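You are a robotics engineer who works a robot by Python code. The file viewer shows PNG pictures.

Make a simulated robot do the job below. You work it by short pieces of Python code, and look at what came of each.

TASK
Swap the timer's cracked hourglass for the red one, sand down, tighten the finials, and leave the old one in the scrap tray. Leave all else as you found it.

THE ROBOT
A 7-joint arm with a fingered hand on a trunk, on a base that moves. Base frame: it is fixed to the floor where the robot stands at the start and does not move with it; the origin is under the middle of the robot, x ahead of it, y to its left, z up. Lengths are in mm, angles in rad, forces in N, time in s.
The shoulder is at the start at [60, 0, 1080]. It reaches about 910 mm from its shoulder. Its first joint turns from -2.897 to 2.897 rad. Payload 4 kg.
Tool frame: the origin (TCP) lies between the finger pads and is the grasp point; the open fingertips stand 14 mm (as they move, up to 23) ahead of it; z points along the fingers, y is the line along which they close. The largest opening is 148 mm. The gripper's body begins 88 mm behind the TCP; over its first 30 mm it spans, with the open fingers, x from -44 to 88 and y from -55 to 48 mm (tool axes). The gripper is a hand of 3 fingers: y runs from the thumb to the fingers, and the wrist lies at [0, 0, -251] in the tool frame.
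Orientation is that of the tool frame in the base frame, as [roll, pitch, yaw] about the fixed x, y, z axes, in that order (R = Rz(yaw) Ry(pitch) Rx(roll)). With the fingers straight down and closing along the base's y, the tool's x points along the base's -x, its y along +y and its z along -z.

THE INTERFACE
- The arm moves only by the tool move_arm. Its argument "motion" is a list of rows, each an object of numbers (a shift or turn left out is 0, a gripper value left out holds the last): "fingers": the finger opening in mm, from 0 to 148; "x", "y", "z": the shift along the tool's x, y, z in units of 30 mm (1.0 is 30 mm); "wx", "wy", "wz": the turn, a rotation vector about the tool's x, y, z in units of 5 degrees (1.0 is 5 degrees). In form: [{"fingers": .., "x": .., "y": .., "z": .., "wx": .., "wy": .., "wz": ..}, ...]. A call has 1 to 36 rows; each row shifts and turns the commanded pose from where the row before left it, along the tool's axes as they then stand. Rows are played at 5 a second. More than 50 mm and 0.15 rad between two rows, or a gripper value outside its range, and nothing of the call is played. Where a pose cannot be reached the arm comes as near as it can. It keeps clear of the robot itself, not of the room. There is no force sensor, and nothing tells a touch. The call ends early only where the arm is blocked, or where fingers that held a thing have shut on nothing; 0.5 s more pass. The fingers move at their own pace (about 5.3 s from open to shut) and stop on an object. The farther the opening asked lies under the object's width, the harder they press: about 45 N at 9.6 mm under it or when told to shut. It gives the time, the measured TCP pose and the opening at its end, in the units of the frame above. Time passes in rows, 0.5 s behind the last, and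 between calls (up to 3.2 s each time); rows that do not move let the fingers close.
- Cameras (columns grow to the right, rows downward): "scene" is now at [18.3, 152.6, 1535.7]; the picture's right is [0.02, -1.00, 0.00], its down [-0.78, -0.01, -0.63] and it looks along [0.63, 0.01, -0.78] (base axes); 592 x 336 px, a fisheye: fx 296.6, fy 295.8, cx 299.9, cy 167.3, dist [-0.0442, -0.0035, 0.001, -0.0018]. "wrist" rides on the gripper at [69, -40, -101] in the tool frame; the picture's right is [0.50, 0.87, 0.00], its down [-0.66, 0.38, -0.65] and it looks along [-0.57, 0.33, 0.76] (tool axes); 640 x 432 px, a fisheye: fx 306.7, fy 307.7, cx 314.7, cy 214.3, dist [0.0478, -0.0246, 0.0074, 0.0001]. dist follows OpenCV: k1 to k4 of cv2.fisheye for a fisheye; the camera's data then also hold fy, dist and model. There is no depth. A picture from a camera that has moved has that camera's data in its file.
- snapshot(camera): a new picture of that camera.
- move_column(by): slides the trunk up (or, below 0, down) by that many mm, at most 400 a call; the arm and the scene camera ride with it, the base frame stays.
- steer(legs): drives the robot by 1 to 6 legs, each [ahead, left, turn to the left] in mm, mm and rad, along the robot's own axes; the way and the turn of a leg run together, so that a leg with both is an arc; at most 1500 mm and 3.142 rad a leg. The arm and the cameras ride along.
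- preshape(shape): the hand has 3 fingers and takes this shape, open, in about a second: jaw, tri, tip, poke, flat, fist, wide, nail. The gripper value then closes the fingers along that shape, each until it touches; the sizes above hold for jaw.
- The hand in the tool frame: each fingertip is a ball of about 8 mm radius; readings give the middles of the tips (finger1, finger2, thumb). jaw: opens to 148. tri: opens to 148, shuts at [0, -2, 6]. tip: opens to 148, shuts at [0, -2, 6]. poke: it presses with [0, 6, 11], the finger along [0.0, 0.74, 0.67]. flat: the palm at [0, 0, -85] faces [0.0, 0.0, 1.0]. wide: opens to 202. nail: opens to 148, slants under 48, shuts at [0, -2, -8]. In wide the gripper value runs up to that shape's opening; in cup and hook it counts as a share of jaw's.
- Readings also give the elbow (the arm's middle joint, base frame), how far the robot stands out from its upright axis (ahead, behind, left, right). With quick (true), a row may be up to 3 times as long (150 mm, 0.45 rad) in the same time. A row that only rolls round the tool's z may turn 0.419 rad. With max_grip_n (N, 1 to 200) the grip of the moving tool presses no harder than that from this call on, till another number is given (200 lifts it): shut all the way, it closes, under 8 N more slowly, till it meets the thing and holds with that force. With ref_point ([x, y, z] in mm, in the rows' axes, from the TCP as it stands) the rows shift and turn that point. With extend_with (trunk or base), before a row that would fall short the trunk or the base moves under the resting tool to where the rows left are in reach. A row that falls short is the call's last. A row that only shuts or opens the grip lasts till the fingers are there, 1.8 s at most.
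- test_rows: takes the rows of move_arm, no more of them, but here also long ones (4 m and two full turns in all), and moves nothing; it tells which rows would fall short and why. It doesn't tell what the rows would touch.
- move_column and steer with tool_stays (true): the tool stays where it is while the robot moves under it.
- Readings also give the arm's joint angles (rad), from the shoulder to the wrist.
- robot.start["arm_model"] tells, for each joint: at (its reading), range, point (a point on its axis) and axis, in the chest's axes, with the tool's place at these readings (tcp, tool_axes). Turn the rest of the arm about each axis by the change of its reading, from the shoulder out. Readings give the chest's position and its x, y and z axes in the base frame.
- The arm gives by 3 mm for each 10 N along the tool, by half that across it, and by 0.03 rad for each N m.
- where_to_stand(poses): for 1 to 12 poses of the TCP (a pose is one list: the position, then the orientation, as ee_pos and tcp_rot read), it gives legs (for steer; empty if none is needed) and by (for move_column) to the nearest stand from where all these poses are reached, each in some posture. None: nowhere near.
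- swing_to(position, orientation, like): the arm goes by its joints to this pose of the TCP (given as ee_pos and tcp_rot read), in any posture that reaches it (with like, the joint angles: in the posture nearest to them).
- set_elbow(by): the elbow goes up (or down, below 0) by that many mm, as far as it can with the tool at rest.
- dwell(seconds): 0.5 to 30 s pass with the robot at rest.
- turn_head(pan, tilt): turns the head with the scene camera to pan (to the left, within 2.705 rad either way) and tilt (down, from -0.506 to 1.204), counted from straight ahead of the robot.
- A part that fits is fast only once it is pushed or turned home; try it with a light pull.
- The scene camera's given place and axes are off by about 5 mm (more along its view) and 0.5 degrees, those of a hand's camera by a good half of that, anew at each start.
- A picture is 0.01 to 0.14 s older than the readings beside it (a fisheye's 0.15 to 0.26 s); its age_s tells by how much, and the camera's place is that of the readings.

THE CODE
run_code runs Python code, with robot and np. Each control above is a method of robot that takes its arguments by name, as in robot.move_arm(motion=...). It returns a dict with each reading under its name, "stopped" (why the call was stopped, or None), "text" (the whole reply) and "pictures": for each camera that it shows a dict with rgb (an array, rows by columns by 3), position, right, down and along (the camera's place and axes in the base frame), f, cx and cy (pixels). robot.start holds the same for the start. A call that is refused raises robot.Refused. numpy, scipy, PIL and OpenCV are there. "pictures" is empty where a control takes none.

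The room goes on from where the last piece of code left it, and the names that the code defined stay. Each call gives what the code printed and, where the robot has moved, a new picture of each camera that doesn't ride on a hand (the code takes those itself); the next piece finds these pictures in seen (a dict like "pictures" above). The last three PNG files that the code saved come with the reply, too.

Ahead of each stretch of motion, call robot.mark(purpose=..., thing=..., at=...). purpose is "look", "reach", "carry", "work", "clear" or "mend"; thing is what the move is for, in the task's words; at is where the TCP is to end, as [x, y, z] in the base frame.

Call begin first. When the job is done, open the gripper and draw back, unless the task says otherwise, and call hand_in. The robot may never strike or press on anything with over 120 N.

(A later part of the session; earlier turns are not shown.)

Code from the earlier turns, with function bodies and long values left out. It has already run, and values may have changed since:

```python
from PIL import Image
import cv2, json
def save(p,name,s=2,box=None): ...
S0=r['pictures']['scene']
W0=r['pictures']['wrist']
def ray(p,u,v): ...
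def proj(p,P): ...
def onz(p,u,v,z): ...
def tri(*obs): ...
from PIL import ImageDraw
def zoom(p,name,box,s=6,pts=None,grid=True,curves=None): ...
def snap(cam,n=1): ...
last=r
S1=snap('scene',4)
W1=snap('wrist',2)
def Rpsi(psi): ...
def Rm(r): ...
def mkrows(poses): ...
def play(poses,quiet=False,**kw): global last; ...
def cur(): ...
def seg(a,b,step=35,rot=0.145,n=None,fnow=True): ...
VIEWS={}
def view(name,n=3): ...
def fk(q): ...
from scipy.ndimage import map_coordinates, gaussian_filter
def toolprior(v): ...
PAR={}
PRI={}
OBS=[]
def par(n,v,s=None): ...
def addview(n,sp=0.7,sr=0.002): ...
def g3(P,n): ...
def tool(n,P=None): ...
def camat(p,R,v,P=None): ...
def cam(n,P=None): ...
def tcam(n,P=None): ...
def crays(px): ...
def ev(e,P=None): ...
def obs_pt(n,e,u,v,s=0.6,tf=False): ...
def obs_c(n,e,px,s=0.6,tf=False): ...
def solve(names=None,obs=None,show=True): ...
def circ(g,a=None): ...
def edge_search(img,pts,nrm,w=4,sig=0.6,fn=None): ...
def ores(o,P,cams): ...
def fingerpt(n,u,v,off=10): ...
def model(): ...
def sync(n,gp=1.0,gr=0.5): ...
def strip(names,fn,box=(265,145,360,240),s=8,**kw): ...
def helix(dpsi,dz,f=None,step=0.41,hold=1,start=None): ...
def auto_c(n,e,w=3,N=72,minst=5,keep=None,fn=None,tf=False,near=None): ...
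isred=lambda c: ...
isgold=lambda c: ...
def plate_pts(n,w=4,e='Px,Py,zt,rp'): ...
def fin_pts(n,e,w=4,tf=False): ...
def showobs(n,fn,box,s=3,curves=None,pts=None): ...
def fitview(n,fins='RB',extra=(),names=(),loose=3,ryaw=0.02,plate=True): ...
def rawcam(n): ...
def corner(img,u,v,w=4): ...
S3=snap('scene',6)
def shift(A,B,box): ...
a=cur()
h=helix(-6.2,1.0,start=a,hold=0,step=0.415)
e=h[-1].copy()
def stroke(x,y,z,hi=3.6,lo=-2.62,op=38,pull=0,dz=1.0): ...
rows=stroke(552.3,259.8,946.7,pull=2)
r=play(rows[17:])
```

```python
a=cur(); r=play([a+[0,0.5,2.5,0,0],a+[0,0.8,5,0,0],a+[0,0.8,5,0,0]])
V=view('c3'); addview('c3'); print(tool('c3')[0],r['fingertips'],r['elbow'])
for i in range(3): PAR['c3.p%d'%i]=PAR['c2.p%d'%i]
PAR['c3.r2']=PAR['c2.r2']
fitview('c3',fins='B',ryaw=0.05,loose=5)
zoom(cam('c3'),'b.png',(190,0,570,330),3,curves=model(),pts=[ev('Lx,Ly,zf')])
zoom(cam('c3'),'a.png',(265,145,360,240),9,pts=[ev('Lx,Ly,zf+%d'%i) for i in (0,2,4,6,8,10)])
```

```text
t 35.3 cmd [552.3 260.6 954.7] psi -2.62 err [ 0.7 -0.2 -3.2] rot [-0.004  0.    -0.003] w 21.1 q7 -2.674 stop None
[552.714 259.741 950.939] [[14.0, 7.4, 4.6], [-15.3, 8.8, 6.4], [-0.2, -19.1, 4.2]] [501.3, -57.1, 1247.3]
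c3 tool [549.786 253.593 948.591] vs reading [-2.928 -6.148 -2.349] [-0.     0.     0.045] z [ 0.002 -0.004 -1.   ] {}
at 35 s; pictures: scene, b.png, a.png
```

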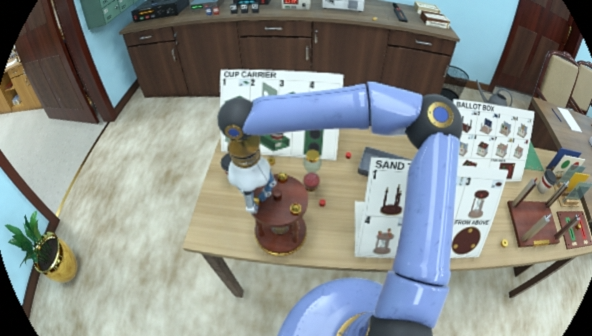

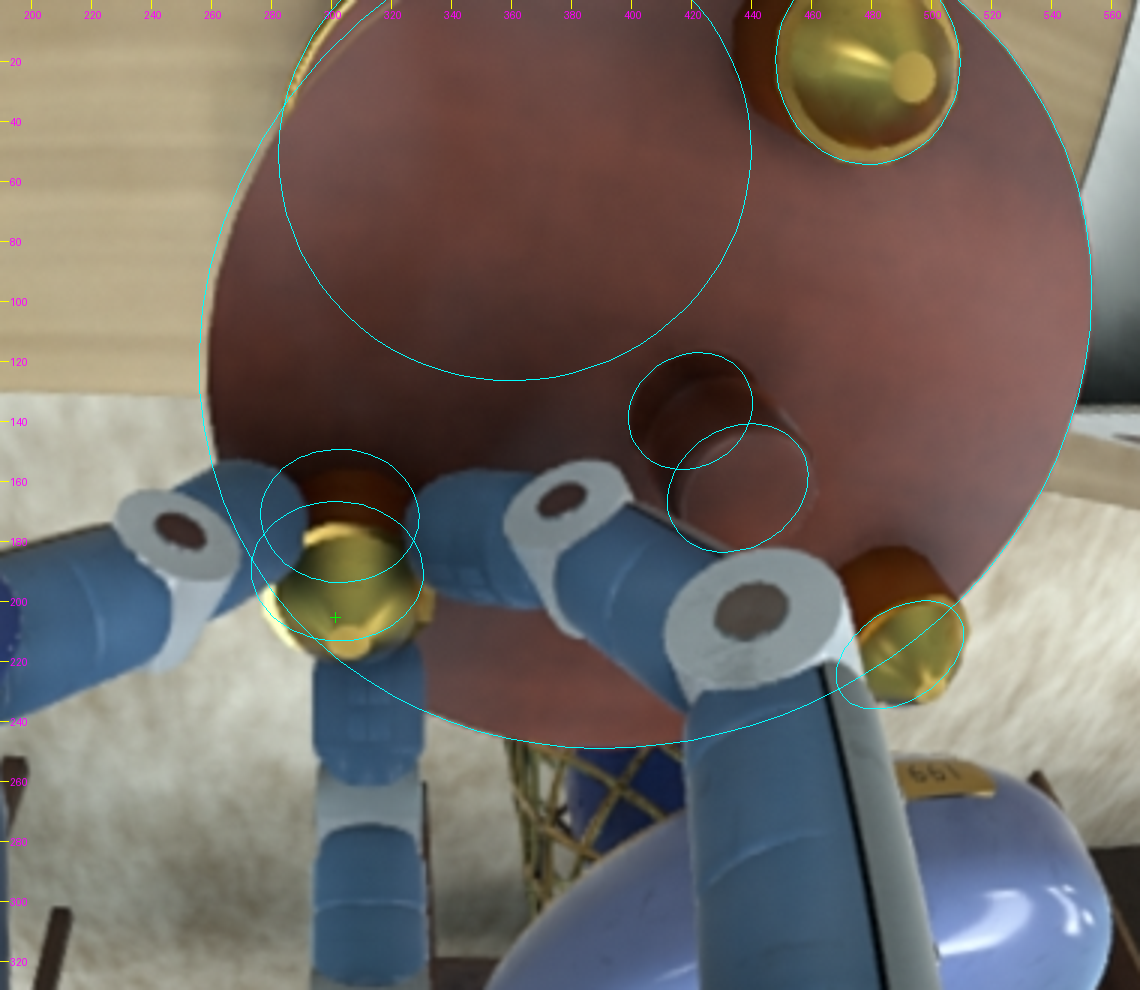

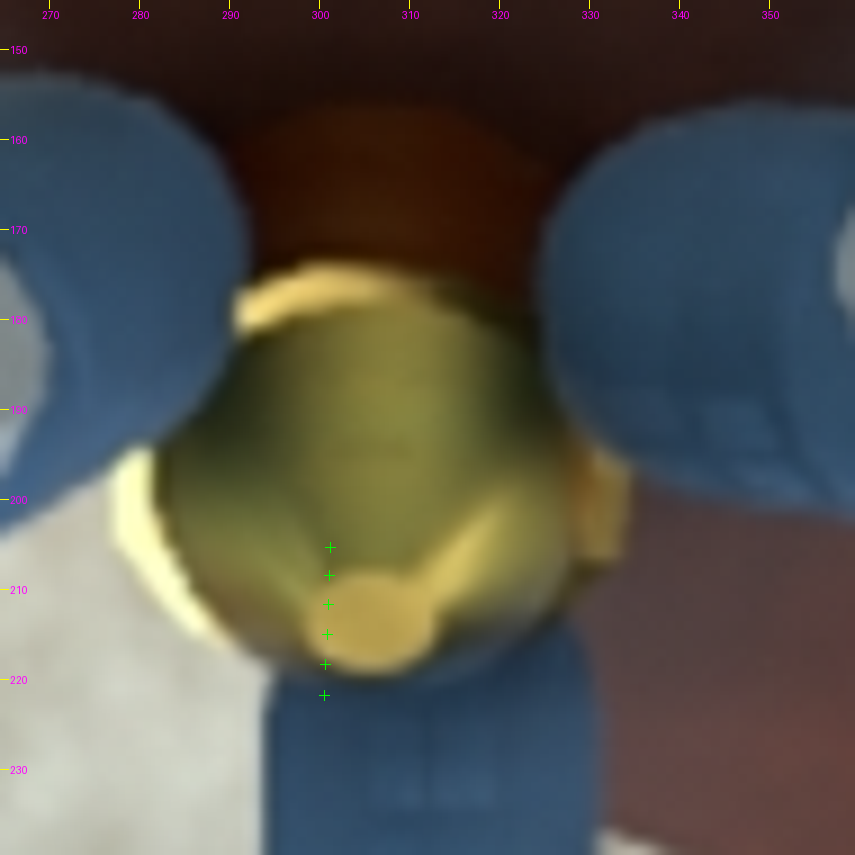

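```python
def fitfree(n,fins,extra=(),names=(),init=None):
    if init:
        for i in range(3): PAR[n+'.p%d'%i]=PAR[init+'.p%d'%i]
        PAR[n+'.r2']=PAR[init+'.r2']
    for i in range(3): PRI[n+'.p%d'%i]=(0,10); PRI[n+'.r%d'%i]=(0,0.1 if i==2 else 0.02)
    nm=[n+'.p%d'%i for i in range(3)]+[n+'.r%d'%i for i in range(3)]+list(names)
    for w in (8,5,3,2.5):
        OBS[:]=[o for o in OBS if o['n']!=n]
        obs_c(n,'Px,Py,zt,rp',auto_c(n,'Px,Py,zt,rp',w,120,6,lambda i,o:isred(i)&~isred(o)&(o[:,2]<1.15*o[:,0]),near=(25,180)),1.0)
        for k in fins:
            q=fin_pts(n,'%sx,%sy,zs,rf'%(k,k),w)
            if len(q)>8: obs_c(n,'%sx,%sy,zs,rf'%(k,k),q,1.5)
        for x in extra: (obs_pt if len(x)==3 else obs_c)(n,*x)
        sd=solve(nm,[o for o in OBS if o['n']==n],show=False)
    p,R=tool(n); print(n,'tool',p,'vs reading',g3(PAR,n+'.p'),g3(PAR,n+'.r'),{k:(round(PAR[k],2),round(sd[k],2)) for k in names})
par('ex',0);par('ey',0)
fitfree('c3','B',[('Bx,By,zf',494,25.3),('Rx,Ry,zf',500.5,229.5),('Lx,Ly+ey,zf+d5',305.7,213.7)],['d5','ey'])
fitfree('c2','B',[('Bx,By,zf',497.5,27.7),('Rx,Ry,zf',499.7,234.5),('Lx,Ly+ey,zf+d5',302.5,216.4)],['d5','ey'])
fitfree('c1','B',[('Bx,By,zf',499.3,22.7),('Rx,Ry,zf',504,231),('Lx,Ly+ey,zf+d5',306.8,212.7)],['d5','ey'])
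fitfree('b0','B',[('Bx,By,zf',495,14.5),('Rx,Ry,zf',514,227.7),('Lx,Ly+ey,zf+d5',310,216.7)],['d5','ey'])
showobs('c3','a.png',(230,0,570,270),4.5,model())
```

```text
c3 tool [550.941 255.453 948.264] vs reading [-1.773 -4.288 -2.675] [-0.013 -0.002  0.026] {'d5': (np.float64(3.42), np.float64(0.67)), 'ey': (np.float64(0.06), np.float64(0.33))}
c2 tool [550.687 254.281 946.287] vs reading [-2.096 -5.663 -0.64 ] [-0.004 -0.006  0.034] {'d5': (np.float64(3.47), np.float64(0.68)), 'ey': (np.float64(0.02), np.float64(0.34))}
c1 tool [549.741 255.798 946.651] vs reading [-3.515 -3.805 -0.118] [ 0.003 -0.003  0.044] {'d5': (np.float64(2.61), np.float64(0.75)), 'ey': (np.float64(-0.2), np.float64(0.38))}
b0 tool [551.017 257.104 943.584] vs reading [-0.324 -0.382 -0.246] [ 0.003 -0.001 -0.004] {'d5': (np.float64(0.39), np.float64(0.64)), 'ey': (np.float64(-0.09), np.float64(0.34))}
at 35 s; pictures: a.png
```

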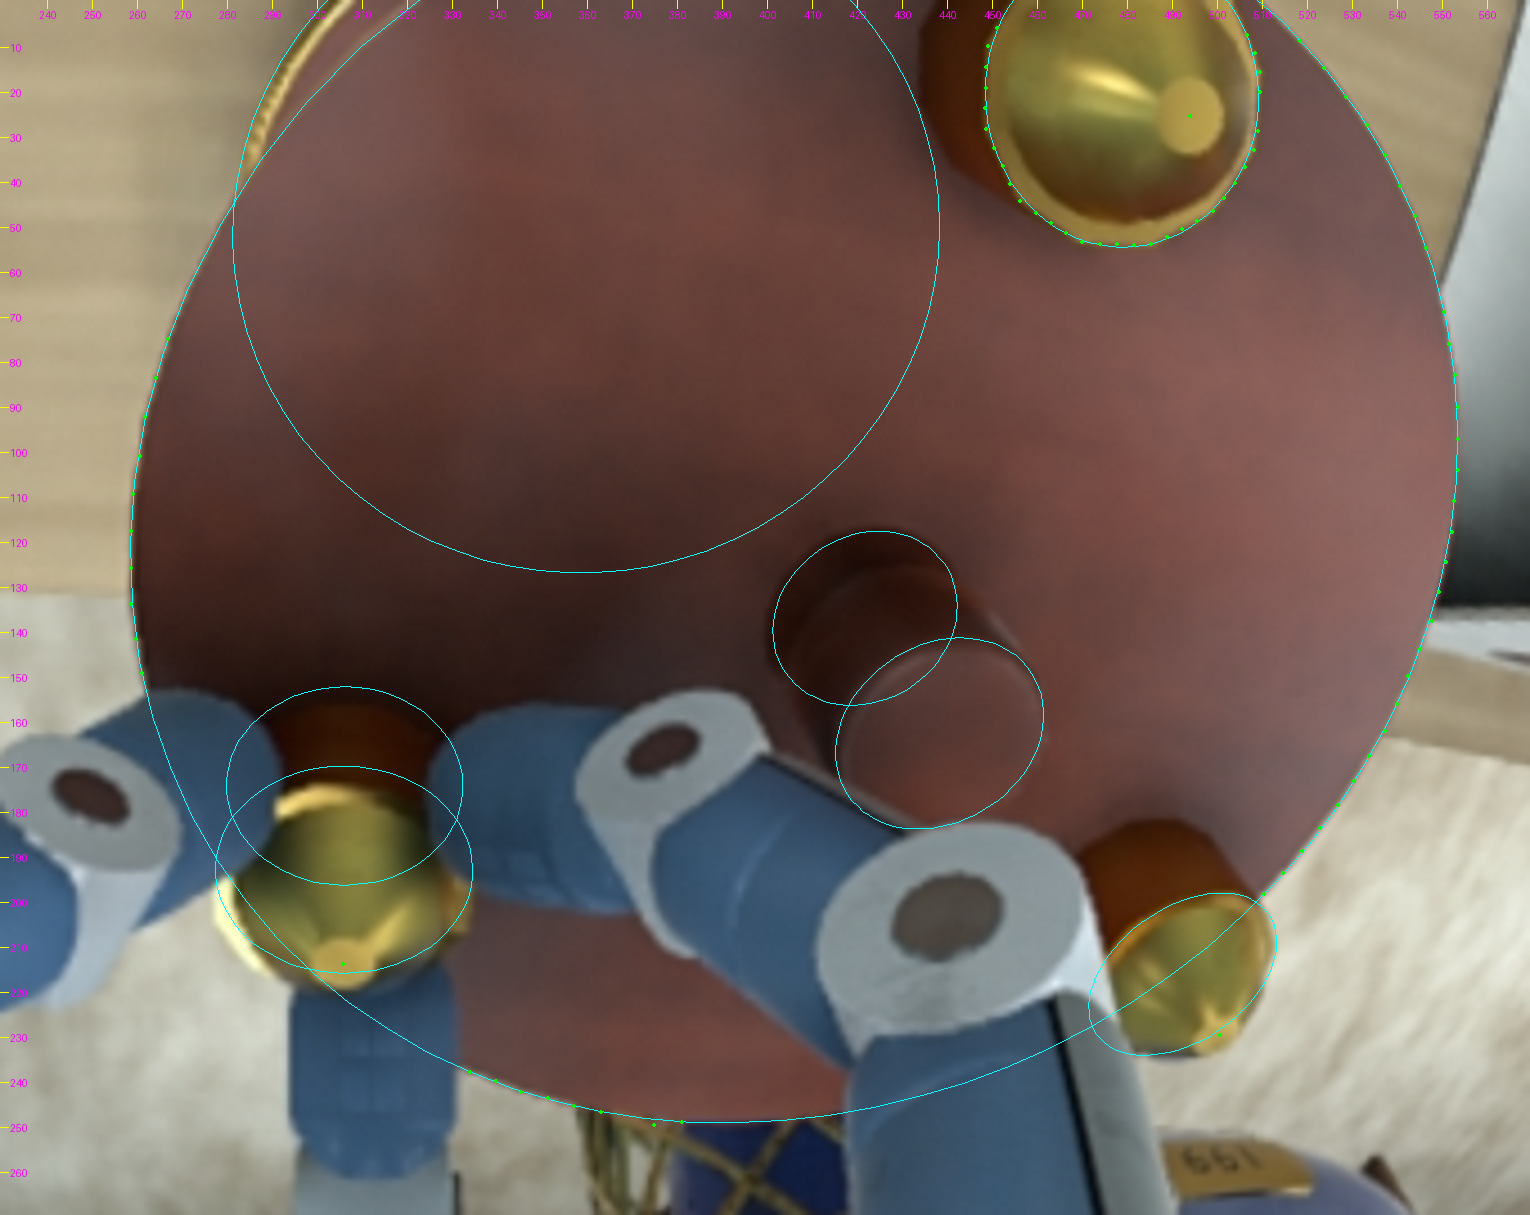

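```python
def rewind(x,y,z,hi=3.6,op=38,start=None,up=1.0):
    a=cur() if start is None else np.array(start,float); a[4]=op
    n=int(np.ceil(abs(hi-a[3])/0.415)); b=np.array([x,y,z+up,a[3],op])
    h=[b+np.array([0,0,0,hi-a[3],0])*(i+1)/n for i in range(n)]
    pre=[a,b] if np.linalg.norm(b[:3]-a[:3])>1.6 else [a]
    if len(pre)==1: h=[a+(np.array([x,y,z+up,hi,op])-a)*(i+1)/n for i in range(n)]
    return pre+h+[np.array([x,y,z,hi,op])]
a=cur(); d1=a+[0,0,-3.5,0,0]; d2=a+[0,0,-6.7,0,0]
r=play([d1,d2]+rewind(551.2,262.6,947.7,start=d2))
V=view('d0'); addview('d0'); print(tool('d0')[0])
fitfree('d0','B',init='c2')
zoom(cam('d0'),'b.png',(190,0,570,330),3,curves=model(),pts=[ev('Lx,Ly,zf')])
strip(['d0'],'a.png',s=6,pts=[[0,0,-7]])
```

```text
t 40.5 cmd [551.2 262.6 947.7] psi 3.60 err [1.1 0.5 0.2] rot [-0.004 -0.002 -0.007] w 39.8 q7 2.808 stop None
[551.849 263.101 947.641]
d0 tool [551.202 255.285 947.133] vs reading [-0.647 -7.816 -0.508] [-0.001 -0.002  0.027] {}
at 40 s; pictures: scene, b.png, a.png
```

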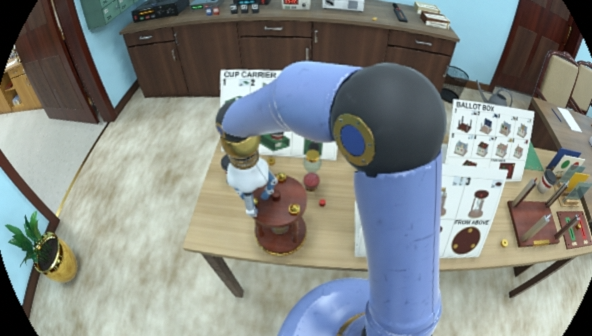

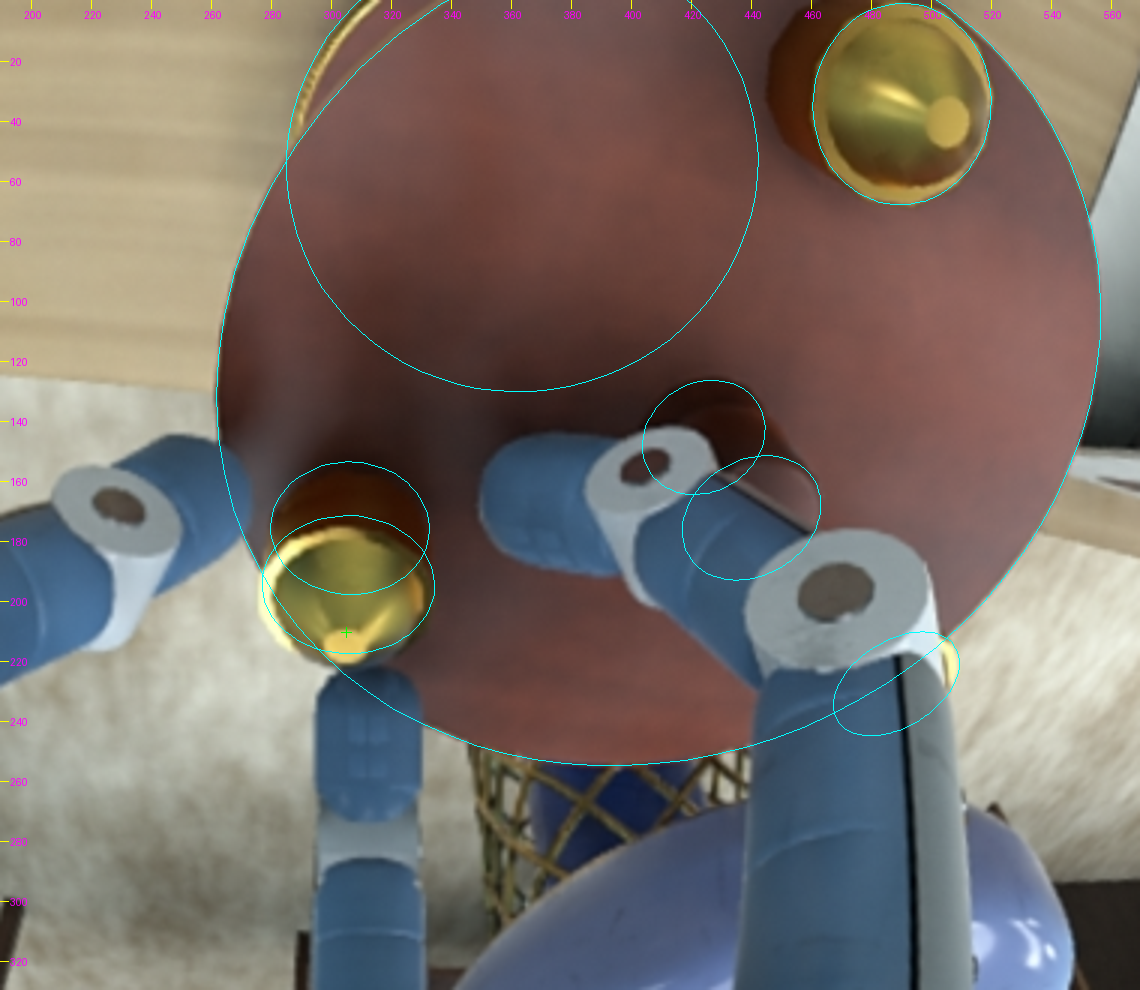

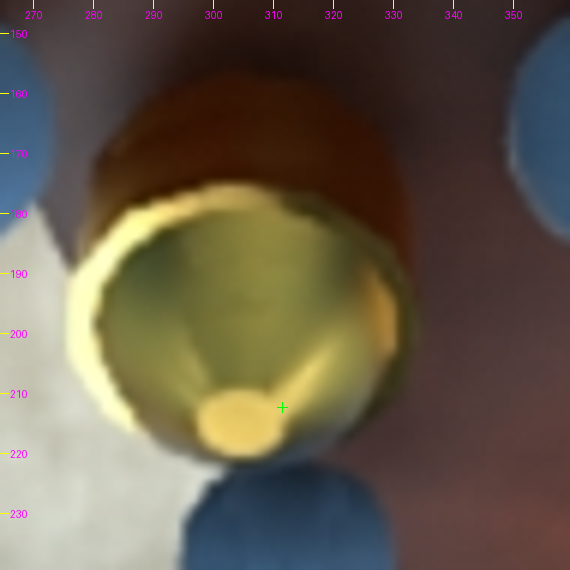

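```python
def tipdisc(n,u0,v0,rad=(7.2,5.8),w=7):
    # finds the finial's flat tip: the most uniform ellipse with the sharpest rim
    im=gaussian_filter(VIEWS[n]['rgb'].astype(float),(.5,.5,0)); a=np.linspace(0,2*np.pi,32,endpoint=False); best=None
    ring=lambda s:np.c_[np.cos(a)*(rad[0]+s),np.sin(a)*(rad[1]+s)]
    U,Vv=np.meshgrid(np.arange(-w,w,.25)+u0,np.arange(-w,w,.25)+v0); G=np.c_[U.ravel(),Vv.ravel()]
    col=lambda R:np.stack([map_coordinates(im[...,k],[(G[:,None,1]+R[None,:,1]),(G[:,None,0]+R[None,:,0])],order=1) for k in range(3)],-1)
    ci=col(ring(-1.3));co=col(ring(1.3));m=np.median(ci,1,keepdims=True)
    sc=np.sqrt(np.linalg.norm(co-m,axis=2)).mean(1)-1.5*np.sqrt(np.linalg.norm(ci-m,axis=2)).mean(1)
    return G[np.argmax(sc)]
def turn(lo=-2.62,dz=1.0,pull=0,shift=(0,0,0),start=None):
    a=cur() if start is None else np.array(start,float); out=[]
    if np.linalg.norm(shift)>0: a[:3]+=shift; out.append(a.copy())
    g=a.copy(); g[4]=0; out+=[g]+helix(lo-a[3],dz,start=g,hold=0,step=0.415)
    if pull: q=out[-1].copy(); q[2]+=pull; out+=[q,q]
    return out
def check(n,k,fins,d,init):
    view(n); addview(n); fitfree(n,fins,init=init)
    u,v=proj(cam(n),ev('%sx,%sy,zf+%f'%(k,k,d)))[0]; q=tipdisc(n,u,v,w=9); PAR['d5']=d
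    fitfree(n,fins,[('%sx,%sy,zf+d5'%(k,k),*q)],['d5'])
    showobs(n,'a.png',(60,0,580,330),2.6,model()); print('tip px',q,'finial-tool',ev('%sx,%sy,zs+d5'%(k,k))-tool(n)[0])
r=play(turn(pull=3,shift=(-0.9,2.6,0)),max_grip_n=15)
check('d1','L','BR',5,'d0')
```

```text
t 45.6 cmd [550.3 265.2 951.7] psi -2.62 err [ 0.5 -0.  -3.1] rot [-0.004  0.002  0.001] w 22.4 q7 -2.674 stop None
d1 tool [550.286 257.049 948.229] vs reading [-1.184 -8.168 -0.804] [ 0.001 -0.004  0.032] {}
d1 tool [550.331 257.085 948.207] vs reading [-1.14  -8.132 -0.826] [ 0.001 -0.003  0.031] {'d5': (np.float64(4.62), np.float64(0.62))}
tip px [309.797 214.596] finial-tool [-0.087  0.82  -1.431]
at 46 s; pictures: scene, a.png
```

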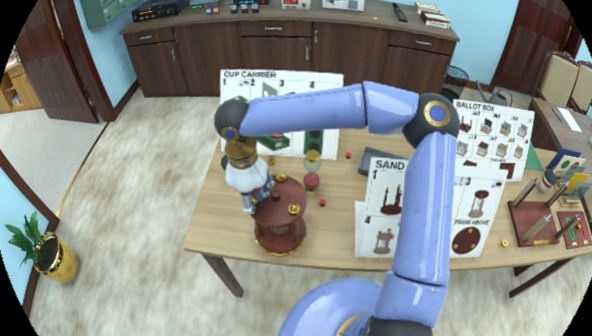

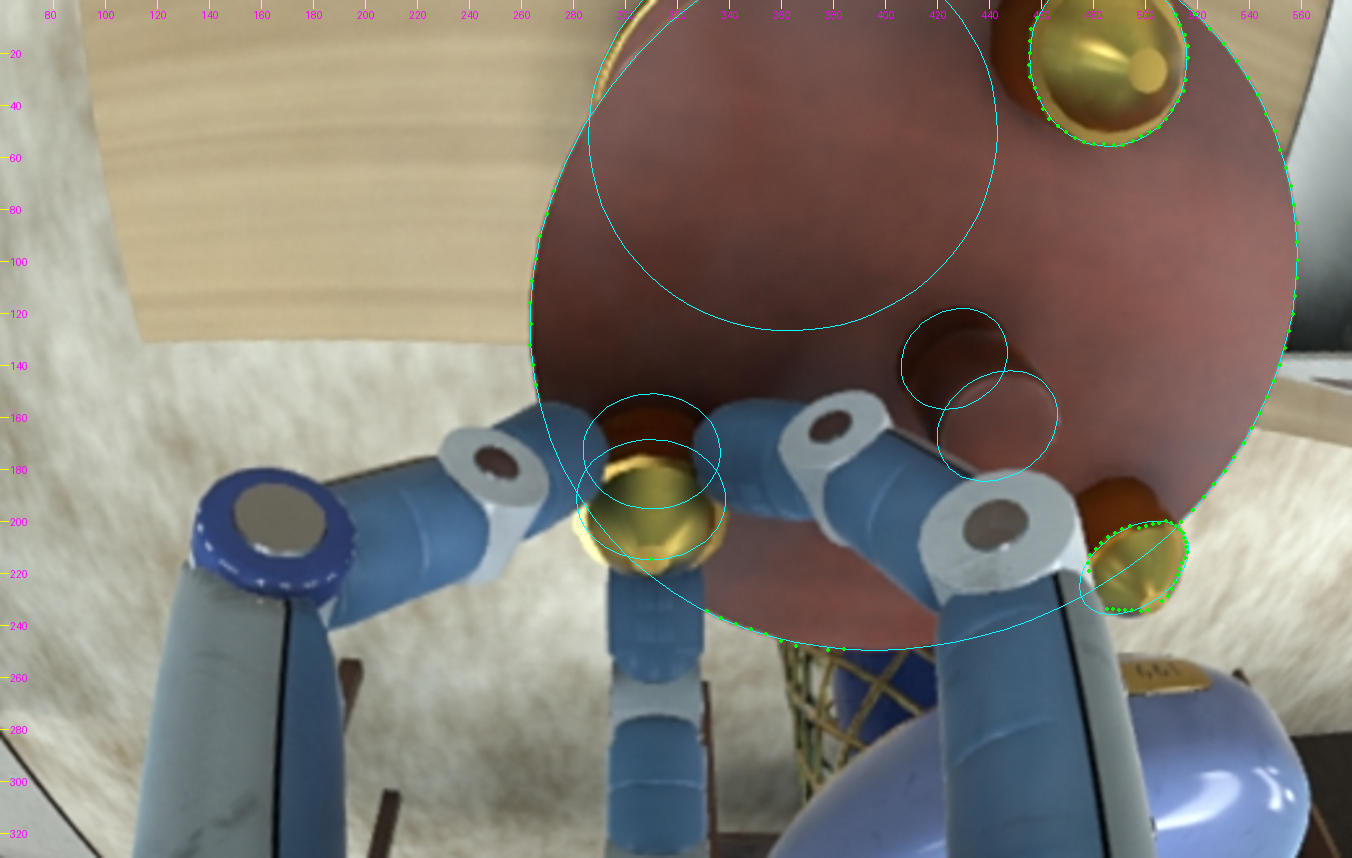

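```python
def playall(rows,**kw):
    while len(rows)>36:
        k=max(i for i in range(1,36) if rows[i][4]!=rows[i-1][4]) if any(rows[i][4]!=rows[i-1][4] for i in range(1,36)) else 35
        r=play(rows[:k+1],**kw); rows=rows[k+1:]
        if r['stopped']: return r
    return play(rows,**kw)
a=cur()+[0,0,-2,0,0]
rw=rewind(550.2,265.4,948.7,start=a)
r=playall([a]+rw+turn(pull=3,start=rw[-1]))
check('d2','L','BR',6,'d1')
```

```text
t 55.3 cmd [550.2 265.4 952.7] psi -2.62 err [ 0.7  0.1 -1.4] rot [-0.002  0.001 -0.001] w 21.4 q7 -2.67 stop None
d2 tool [550.033 256.674 952.108] vs reading [-1.482 -8.478 -0.082] [ 0.002 -0.004  0.035] {}
d2 tool [550.268 256.877 951.993] vs reading [-1.246 -8.276 -0.198] [-0.    -0.001  0.032] {'d5': (np.float64(8.81), np.float64(0.64))}
tip px [309.636 215.148] finial-tool [-0.024  1.028 -1.028]
at 55 s; pictures: scene, a.png
```

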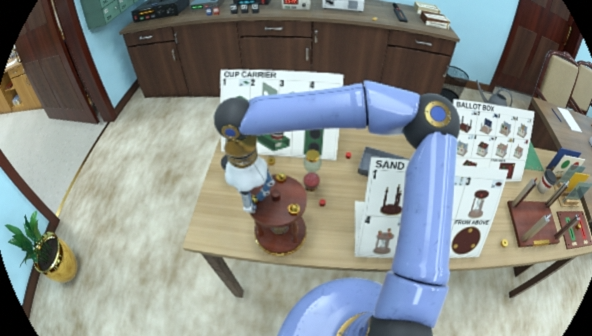

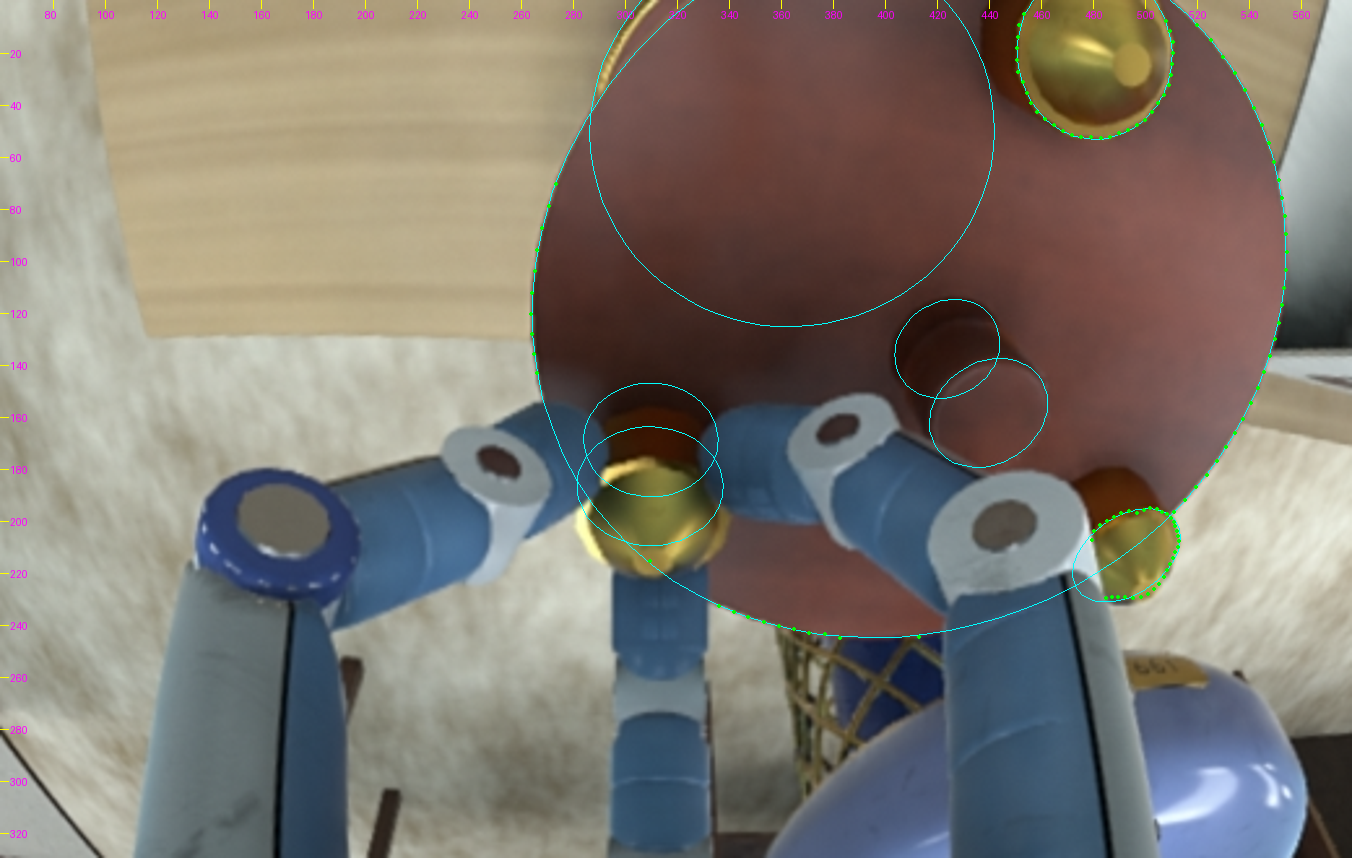

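```python
def ortho(p,z,x0=440,x1=960,y0=-260,y1=540,s=1.6,circles=()):
    X,Y=np.meshgrid(np.arange(x1,x0,-1/s),np.arange(y1,y0,-1/s),indexing='ij')
    uv=proj(p,np.c_[X.ravel(),Y.ravel(),np.full(X.size,z)]).astype(np.float32)
    im=Image.fromarray(cv2.remap(p['rgb'],uv[:,0].reshape(X.shape),uv[:,1].reshape(X.shape),cv2.INTER_CUBIC)); d=ImageDraw.Draw(im)
    st=50 if s<3 else 10
    for x in range(int(x0)//st*st+st,int(x1),st):
        d.text((2,(x1-x)*s-5),str(x),fill=(255,0,255))
        for y in range(int(y0)//st*st+st,int(y1),st):
            d.ellipse([(y1-y)*s-1,(x1-x)*s-1,(y1-y)*s+1,(x1-x)*s+1],fill=(0,0,255)); d.text(((y1-y)*s-8,2),str(y),fill=(255,0,255))
    for x,y,r_ in circles: d.ellipse([(y1-y-r_)*s,(x1-x-r_)*s,(y1-y+r_)*s,(x1-x+r_)*s],outline=(0,255,0))
    return im
print('corner',tri((cam('a3'),110.2,86.4),(cam('a4b'),112.9,137.1),(W1,364,206),(W0,324,251)))
print('card corner',tri((cam('b2'),77,62),(cam('a1'),206.5,184),(W1,98,84)))
print('card rear',tri((cam('a3'),555.5,24.5),(W1,84,168)), onz(cam('a3'),555.5,24.5,747))
print('spare nut',tri((cam('a1'),446.5,220),(cam('a2'),547.5,19)))
print('red cap',tri((cam('a1'),365,295.5),(cam('a2'),547,185.5)))
print('bead',tri((cam('a1'),345,289.5),(S1,347.7,153.7)))
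ortho(S0,747).save('a.png'); ortho(S3,747).save('b.png'); ortho(cam('a1'),747).save('c.png')
```

```text
corner (array([499.623, 510.819, 734.453]), [0.3, 1.7, 1.8, 2.5])
card corner (array([495.898,  -6.679, 740.905]), [1.3, 0.1, 1.2])
card rear (array([678.92 , -14.49 , 748.724]), [0.6, 0.6]) [679.368 -16.741 747.   ]
spare nut (array([841.346, 254.533, 749.925]), [0.8, 0.8])
red cap (array([743.73 , 115.684, 892.366]), [0.8, 0.8])
bead (array([853.154,   0.52 , 770.417]), [2.6, 2.6])
at 55 s; pictures: a.png, b.png, c.png
```

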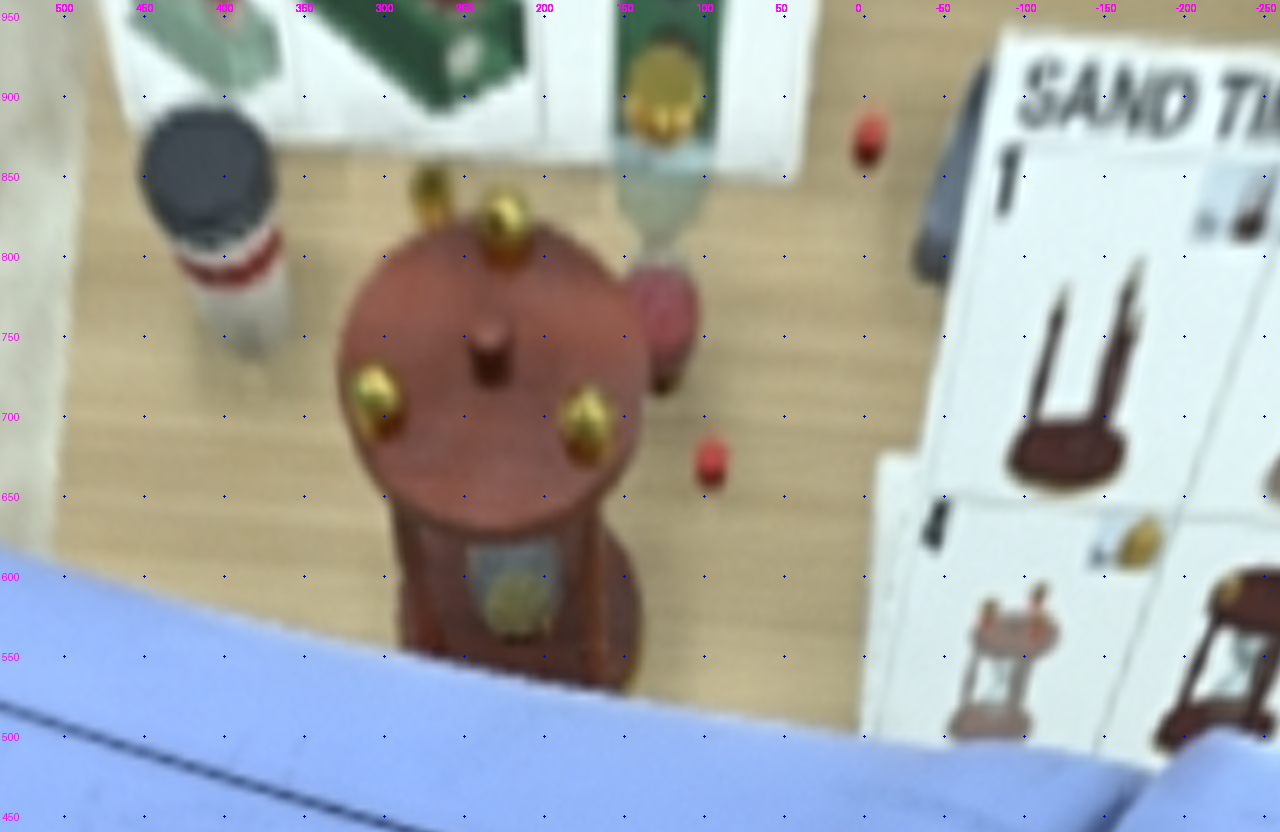

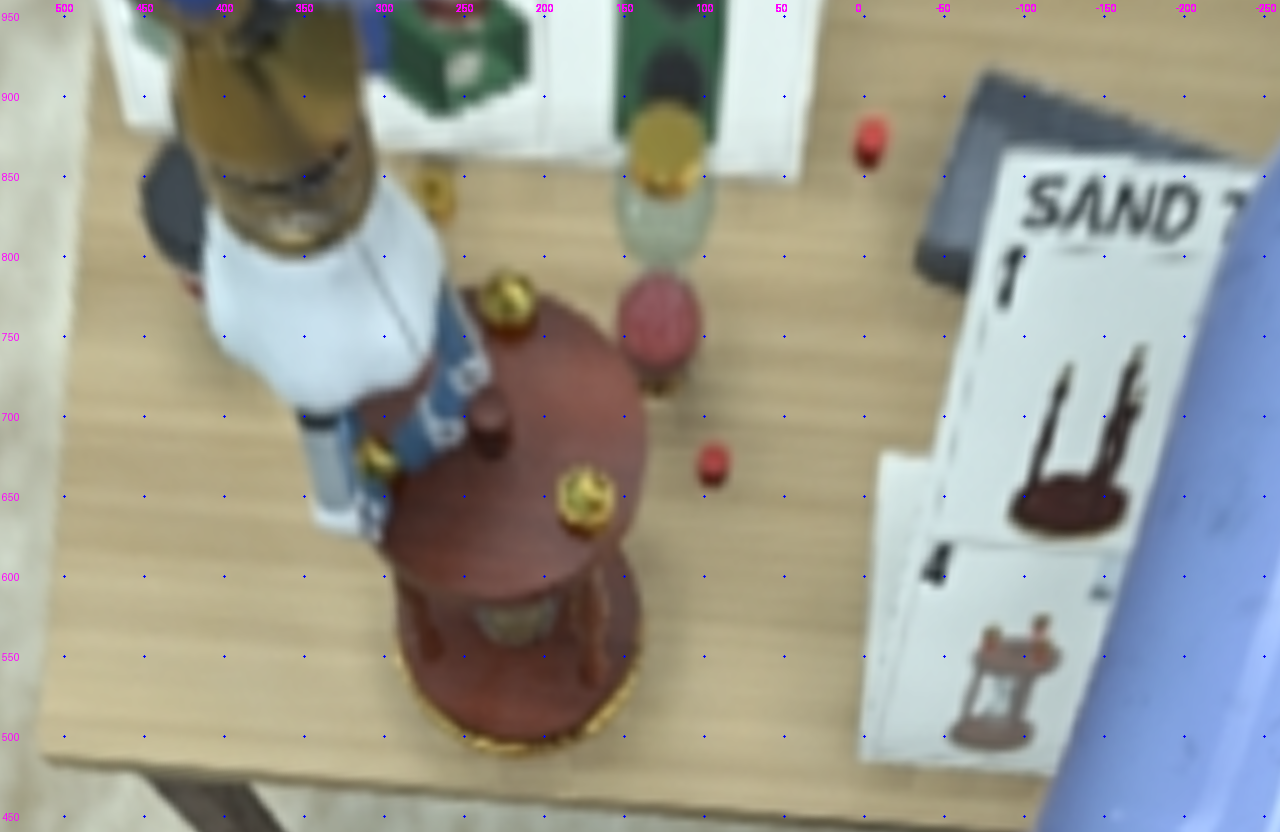

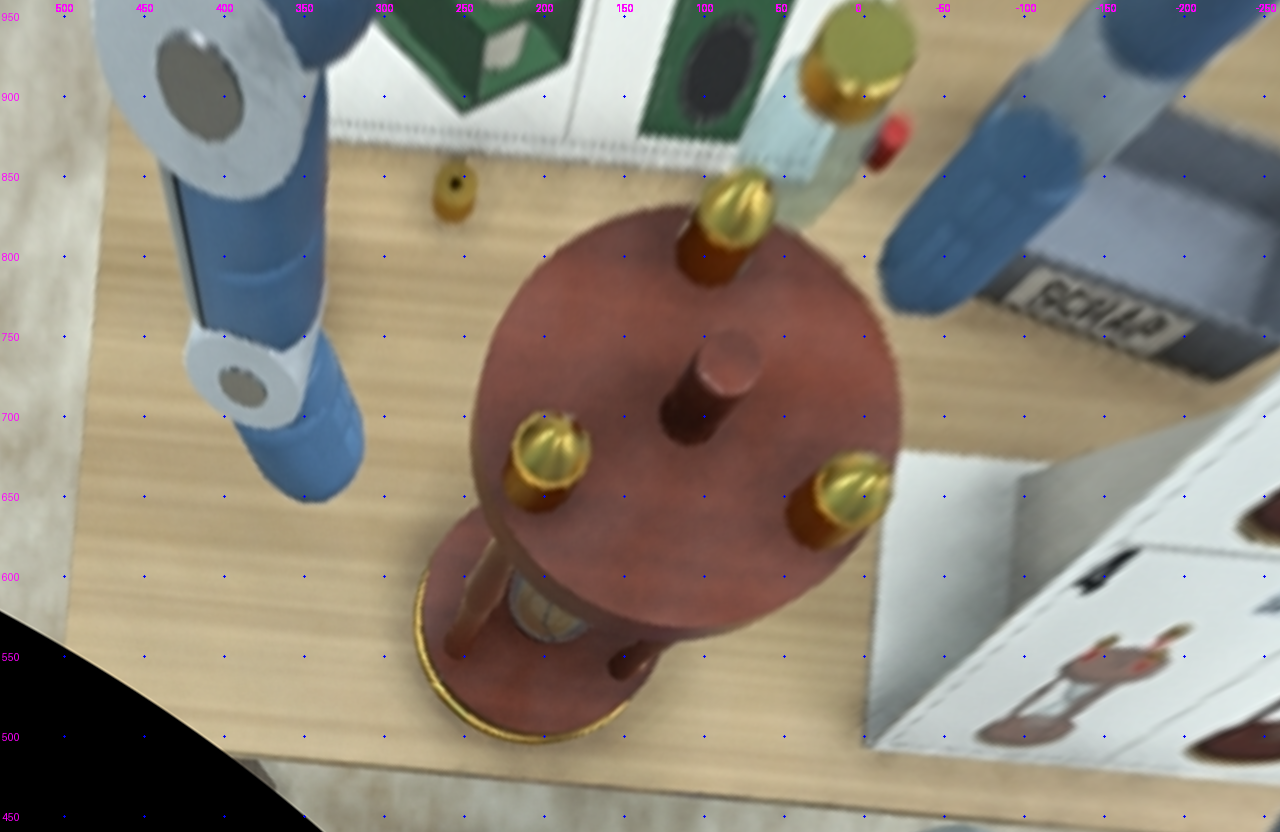

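```python
def sample(c,P):
    uv=proj(c,P); im=c['rgb'].astype(float); ok=(uv[:,0]>2)&(uv[:,0]<637)&(uv[:,1]>2)&(uv[:,1]<429)
    col=np.stack([map_coordinates(im[...,k],[uv[:,1],uv[:,0]],order=1) for k in range(3)],1)
    ok&=(col[:,0]>1.18*col[:,2])&(col[:,0]<1.25*col[:,1])&(col[:,1]>110)&(col[:,0]<1.7*col[:,2])
    return col.mean(1),ok
from scipy.ndimage import binary_erosion
def sweep(c1,c2,xr,yr,zs=np.arange(725,760,1.0)):
    X,Y=np.meshgrid(np.arange(*xr,1.0),np.arange(*yr,1.0),indexing='ij'); out=[]
    for z in zs:
        P=np.c_[X.ravel(),Y.ravel(),np.full(X.size,z)]; a,m1=sample(c1,P); b,m2=sample(c2,P); m=binary_erosion((m1&m2).reshape(X.shape),iterations=4)
        def hp(a): a=a.reshape(X.shape); w=m.astype(float); return (gaussian_filter(a*w,1)/np.maximum(gaussian_filter(w,1),1e-6)-gaussian_filter(a*w,6)/np.maximum(gaussian_filter(w,6),1e-6))[m]
        out.append(np.corrcoef(hp(a),hp(b))[0,1] if m.sum()>200 else -1)
    i=int(np.argmax(out)); return zs[i],round(out[i],2),int(m.sum())
for a,b in (('b2','b0'),('b2','a4b'),('b2','b1'),('a1','a3'),('a1','a2'),('a1','a4b'),('b2','a2')):
    print(a,b,sweep(cam(a),cam(b),(500,760),(290,490)))
```

```text
b2 b0 (np.float64(739.0), np.float64(0.96), 23954)
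b2 a4b (np.float64(738.0), np.float64(0.93), 23978)
b2 b1 (np.float64(738.0), np.float64(0.92), 15414)
a1 a3 (np.float64(743.0), np.float64(0.97), 16943)
a1 a2 (np.float64(742.0), np.float64(0.96), 3208)
a1 a4b (np.float64(742.0), np.float64(0.97), 22548)
b2 a2 (np.float64(738.0), np.float64(0.93), 3136)
at 55 s; pictures: none, as the robot has not moved
```

```python
def path(wps,start=None,v=32,w=0.3,blend=25,ramp=2.0):
    P=[cur() if start is None else np.array(start,float)]+[np.array(q,float) for q in wps]
    f=P[-1][4]; pts=[P[0]]
    for i in range(1,len(P)-1):
        a,b,c=P[i-1],P[i],P[i+1]; la=np.linalg.norm((b-a)[:3]);lc=np.linalg.norm((c-b)[:3])
        s=b+(a-b)*min(.5,blend/max(la,1e-6)); e=b+(c-b)*min(.5,blend/max(lc,1e-6))
        pts+=[(1-t)**2*s+2*t*(1-t)*b+t*t*e for t in np.linspace(0,1,15)]
    pts=np.array(pts+[P[-1]]); d=np.diff(pts,axis=0); S=np.r_[0,np.cumsum(np.maximum(np.linalg.norm(d[:,:3],axis=1)/v,np.abs(d[:,3])/w)+1e-9)]
    n=1
    while True:
        k=np.arange(n); sp=np.minimum(1,np.minimum(k+.6,n-k-.6)/ramp)
        if sp.sum()>=S[-1]: break
        n+=1
    s=np.cumsum(sp)/sp.sum()*S[-1]
    out=np.stack([np.interp(s,S,pts[:,j]) for j in range(5)],1); out[:,4]=f
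    return list(out)
def go(wps,hold=0,pre=(),post=(),grip=None,**kw):
    pre=list(pre); rows=path(wps,start=pre[-1] if pre else None,**kw); rows=pre+rows+[rows[-1]]*hold+list(post)
    R=np.array([cur()]+rows); d=np.diff(R,axis=0); q=bool((np.abs(d[:,3])>0.143).any() or (np.linalg.norm(d[:,:3],axis=1)>49).any())
    k={}
    if q:k['quick']=True
    if grip:k['max_grip_n']=grip
    return playall(rows,**k)
robot.mark(purpose='carry',thing='left finial',at=[615,408,756])
r=go([[550.2,265.4,985,-2.45,0],[600,400,975,-0.5,0],[615,408,860,0.5,0],[615,408,778,0.7,0]],hold=1)
V=view('e0'); addview('e0'); print(tool('e0'),r['elbow'],r['joint angles'],r['chest position'])
for b in ('b0','a4b','a3','b2'): print(b,sweep(cam('e0'),cam(b),(500,760),(300,490),np.arange(730,750,.5)))
save(V,'a.png',2)
```

```text
t 59.2 cmd [615. 408. 778.] psi 0.70 err [ 0.  -1.6 -0.5] rot [0.001 0.002 0.002] w 21.1 q7 0.356 stop None
(array([615.986, 406.192, 777.919]), array([[-0.766,  0.643, -0.002],
       [ 0.643,  0.766,  0.001],
       [ 0.002, -0.   , -1.   ]])) [498.0, 151.0, 1185.7] [-0.401, 1.162, 0.693, 1.271, -0.782, 0.979, 0.356] [152.6, 0.0, 1080.2]
b0 (np.float64(741.5), np.float64(0.77), 12697)
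a4b (np.float64(740.5), np.float64(0.76), 12856)
a3 (np.float64(741.5), np.float64(0.72), 11857)
b2 (np.float64(740.5), np.float64(0.71), 16060)
at 59 s; pictures: scene, a.png
```

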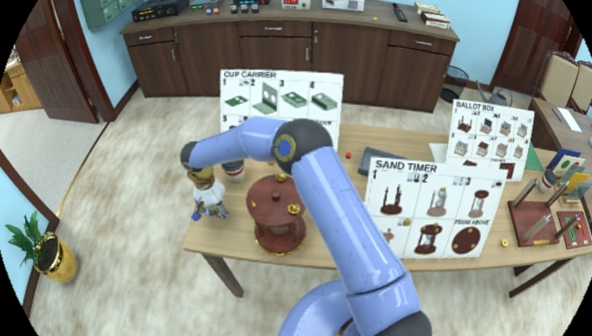

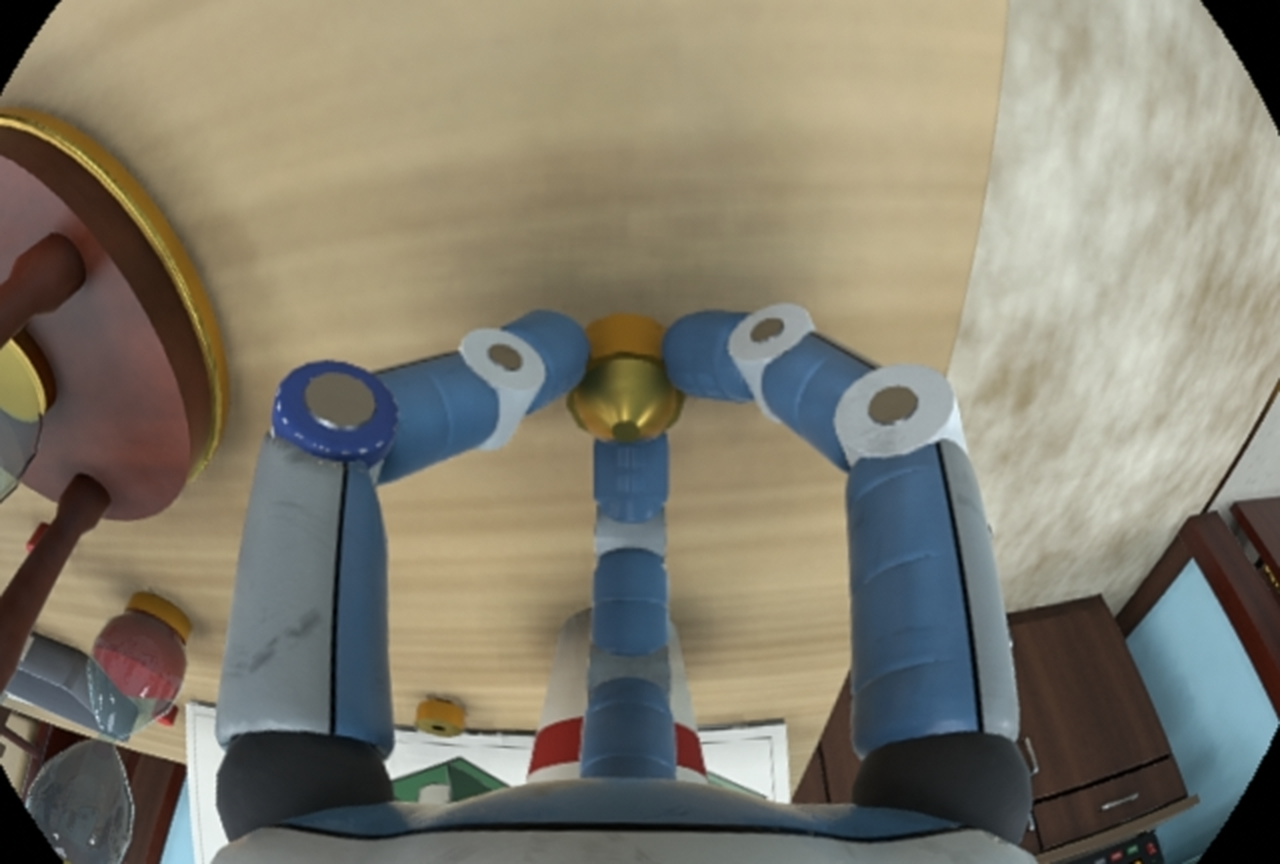

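```python
a=cur()
r=play([[615,408,768,0.7,0],[615,408,761,0.7,0],[615,408,757.5,0.7,0],[615,408,755.3,0.7,0],[615,408,755.3,0.7,0]])
V=view('e1'); addview('e1'); print(tool('e1')[0])
robot.mark(purpose='clear',thing='left finial',at=[615,408,790])
r=play([[615,408,755.3,0.7,39]])
V=view('e2'); addview('e2'); print(tool('e2')[0],r['fingertips'])
strip(['e0','e1','e2'],'a.png',s=6,pts=[[0,0,-8.5]])
```

```text
t 60.7 cmd [615.  408.  755.3] psi 0.70 err [-1.1  0.7  1.9] rot [0.003 0.001 0.002] w 21.6 q7 0.361 stop None
[615.199 407.869 757.195]
t 62.0 cmd [615.  408.  755.3] psi 0.70 err [-1.1  0.9  1.5] rot [0.001 0.002 0.002] w 39.9 q7 0.36 stop None
[614.96  407.894 756.543] [[23.2, 13.9, 6.4], [-24.4, 13.9, 5.8], [0.1, -27.0, 4.7]]
at 62 s; pictures: scene, a.png
```

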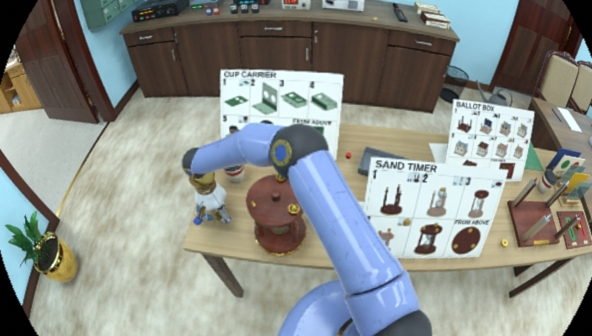

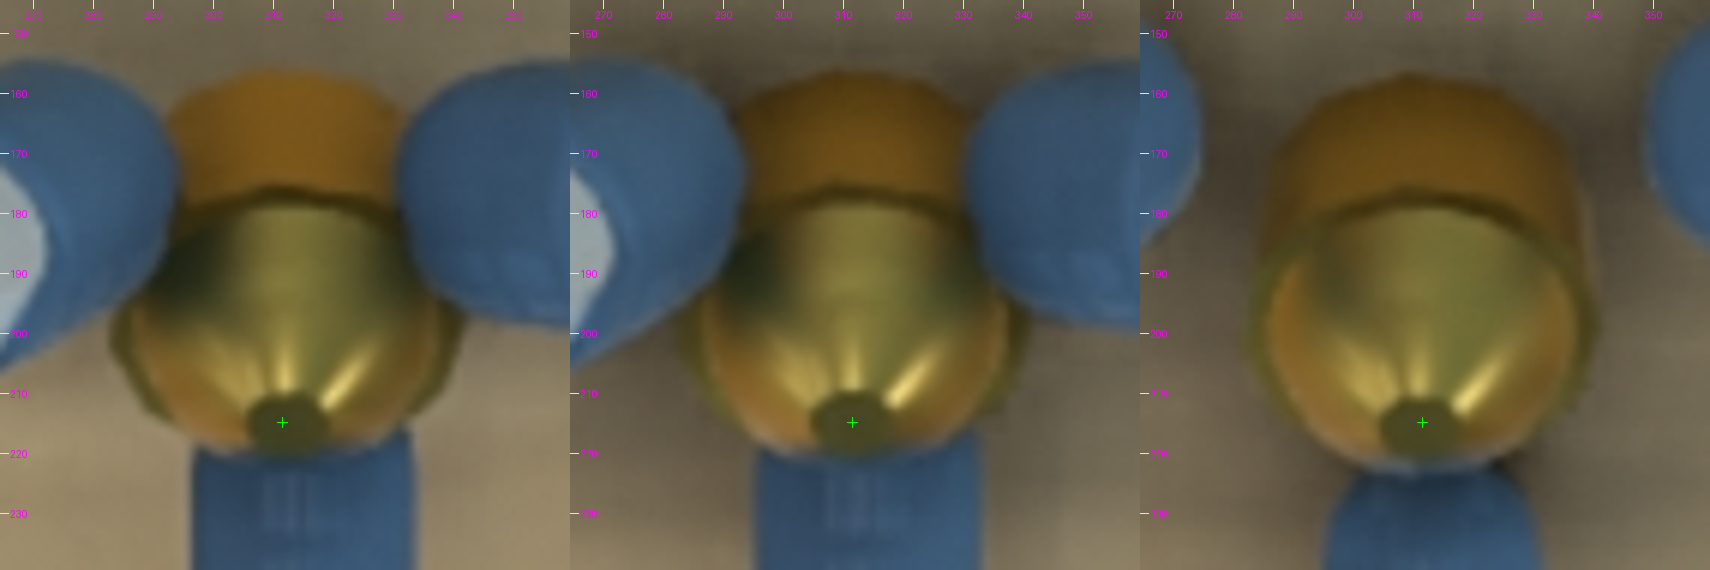

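```python
PARK={'1':(614.9,407.7)}; ZT=740.6
robot.mark(purpose='reach',thing='right finial',at=[535,169,945])
r=go([[615,408,800,0.75,38],[603,385,990,2.3,38],[535,169.3,995,3.7,38],[535,169.3,972,3.77,38]],hold=1,blend=40,v=38)
V=view('f0'); addview('f0'); print(tool('f0')[0],r['elbow'])
fitfree('f0','RB',init='d2')
showobs('f0','a.png',(60,0,480,300),3.5,model())
```

```text
t 65.4 cmd [535.  169.3 972. ] psi 3.77 err [0.4 0.3 1. ] rot [-0.003 -0.004 -0.002] w 39.9 q7 2.73 stop None
[535.534 169.389 973.263] [298.7, 35.9, 1404.3]
f0 tool [538.001 163.51  975.783] vs reading [ 2.466 -5.879  2.52 ] [ 0.009 -0.002  0.037] {}
at 65 s; pictures: scene, a.png
```

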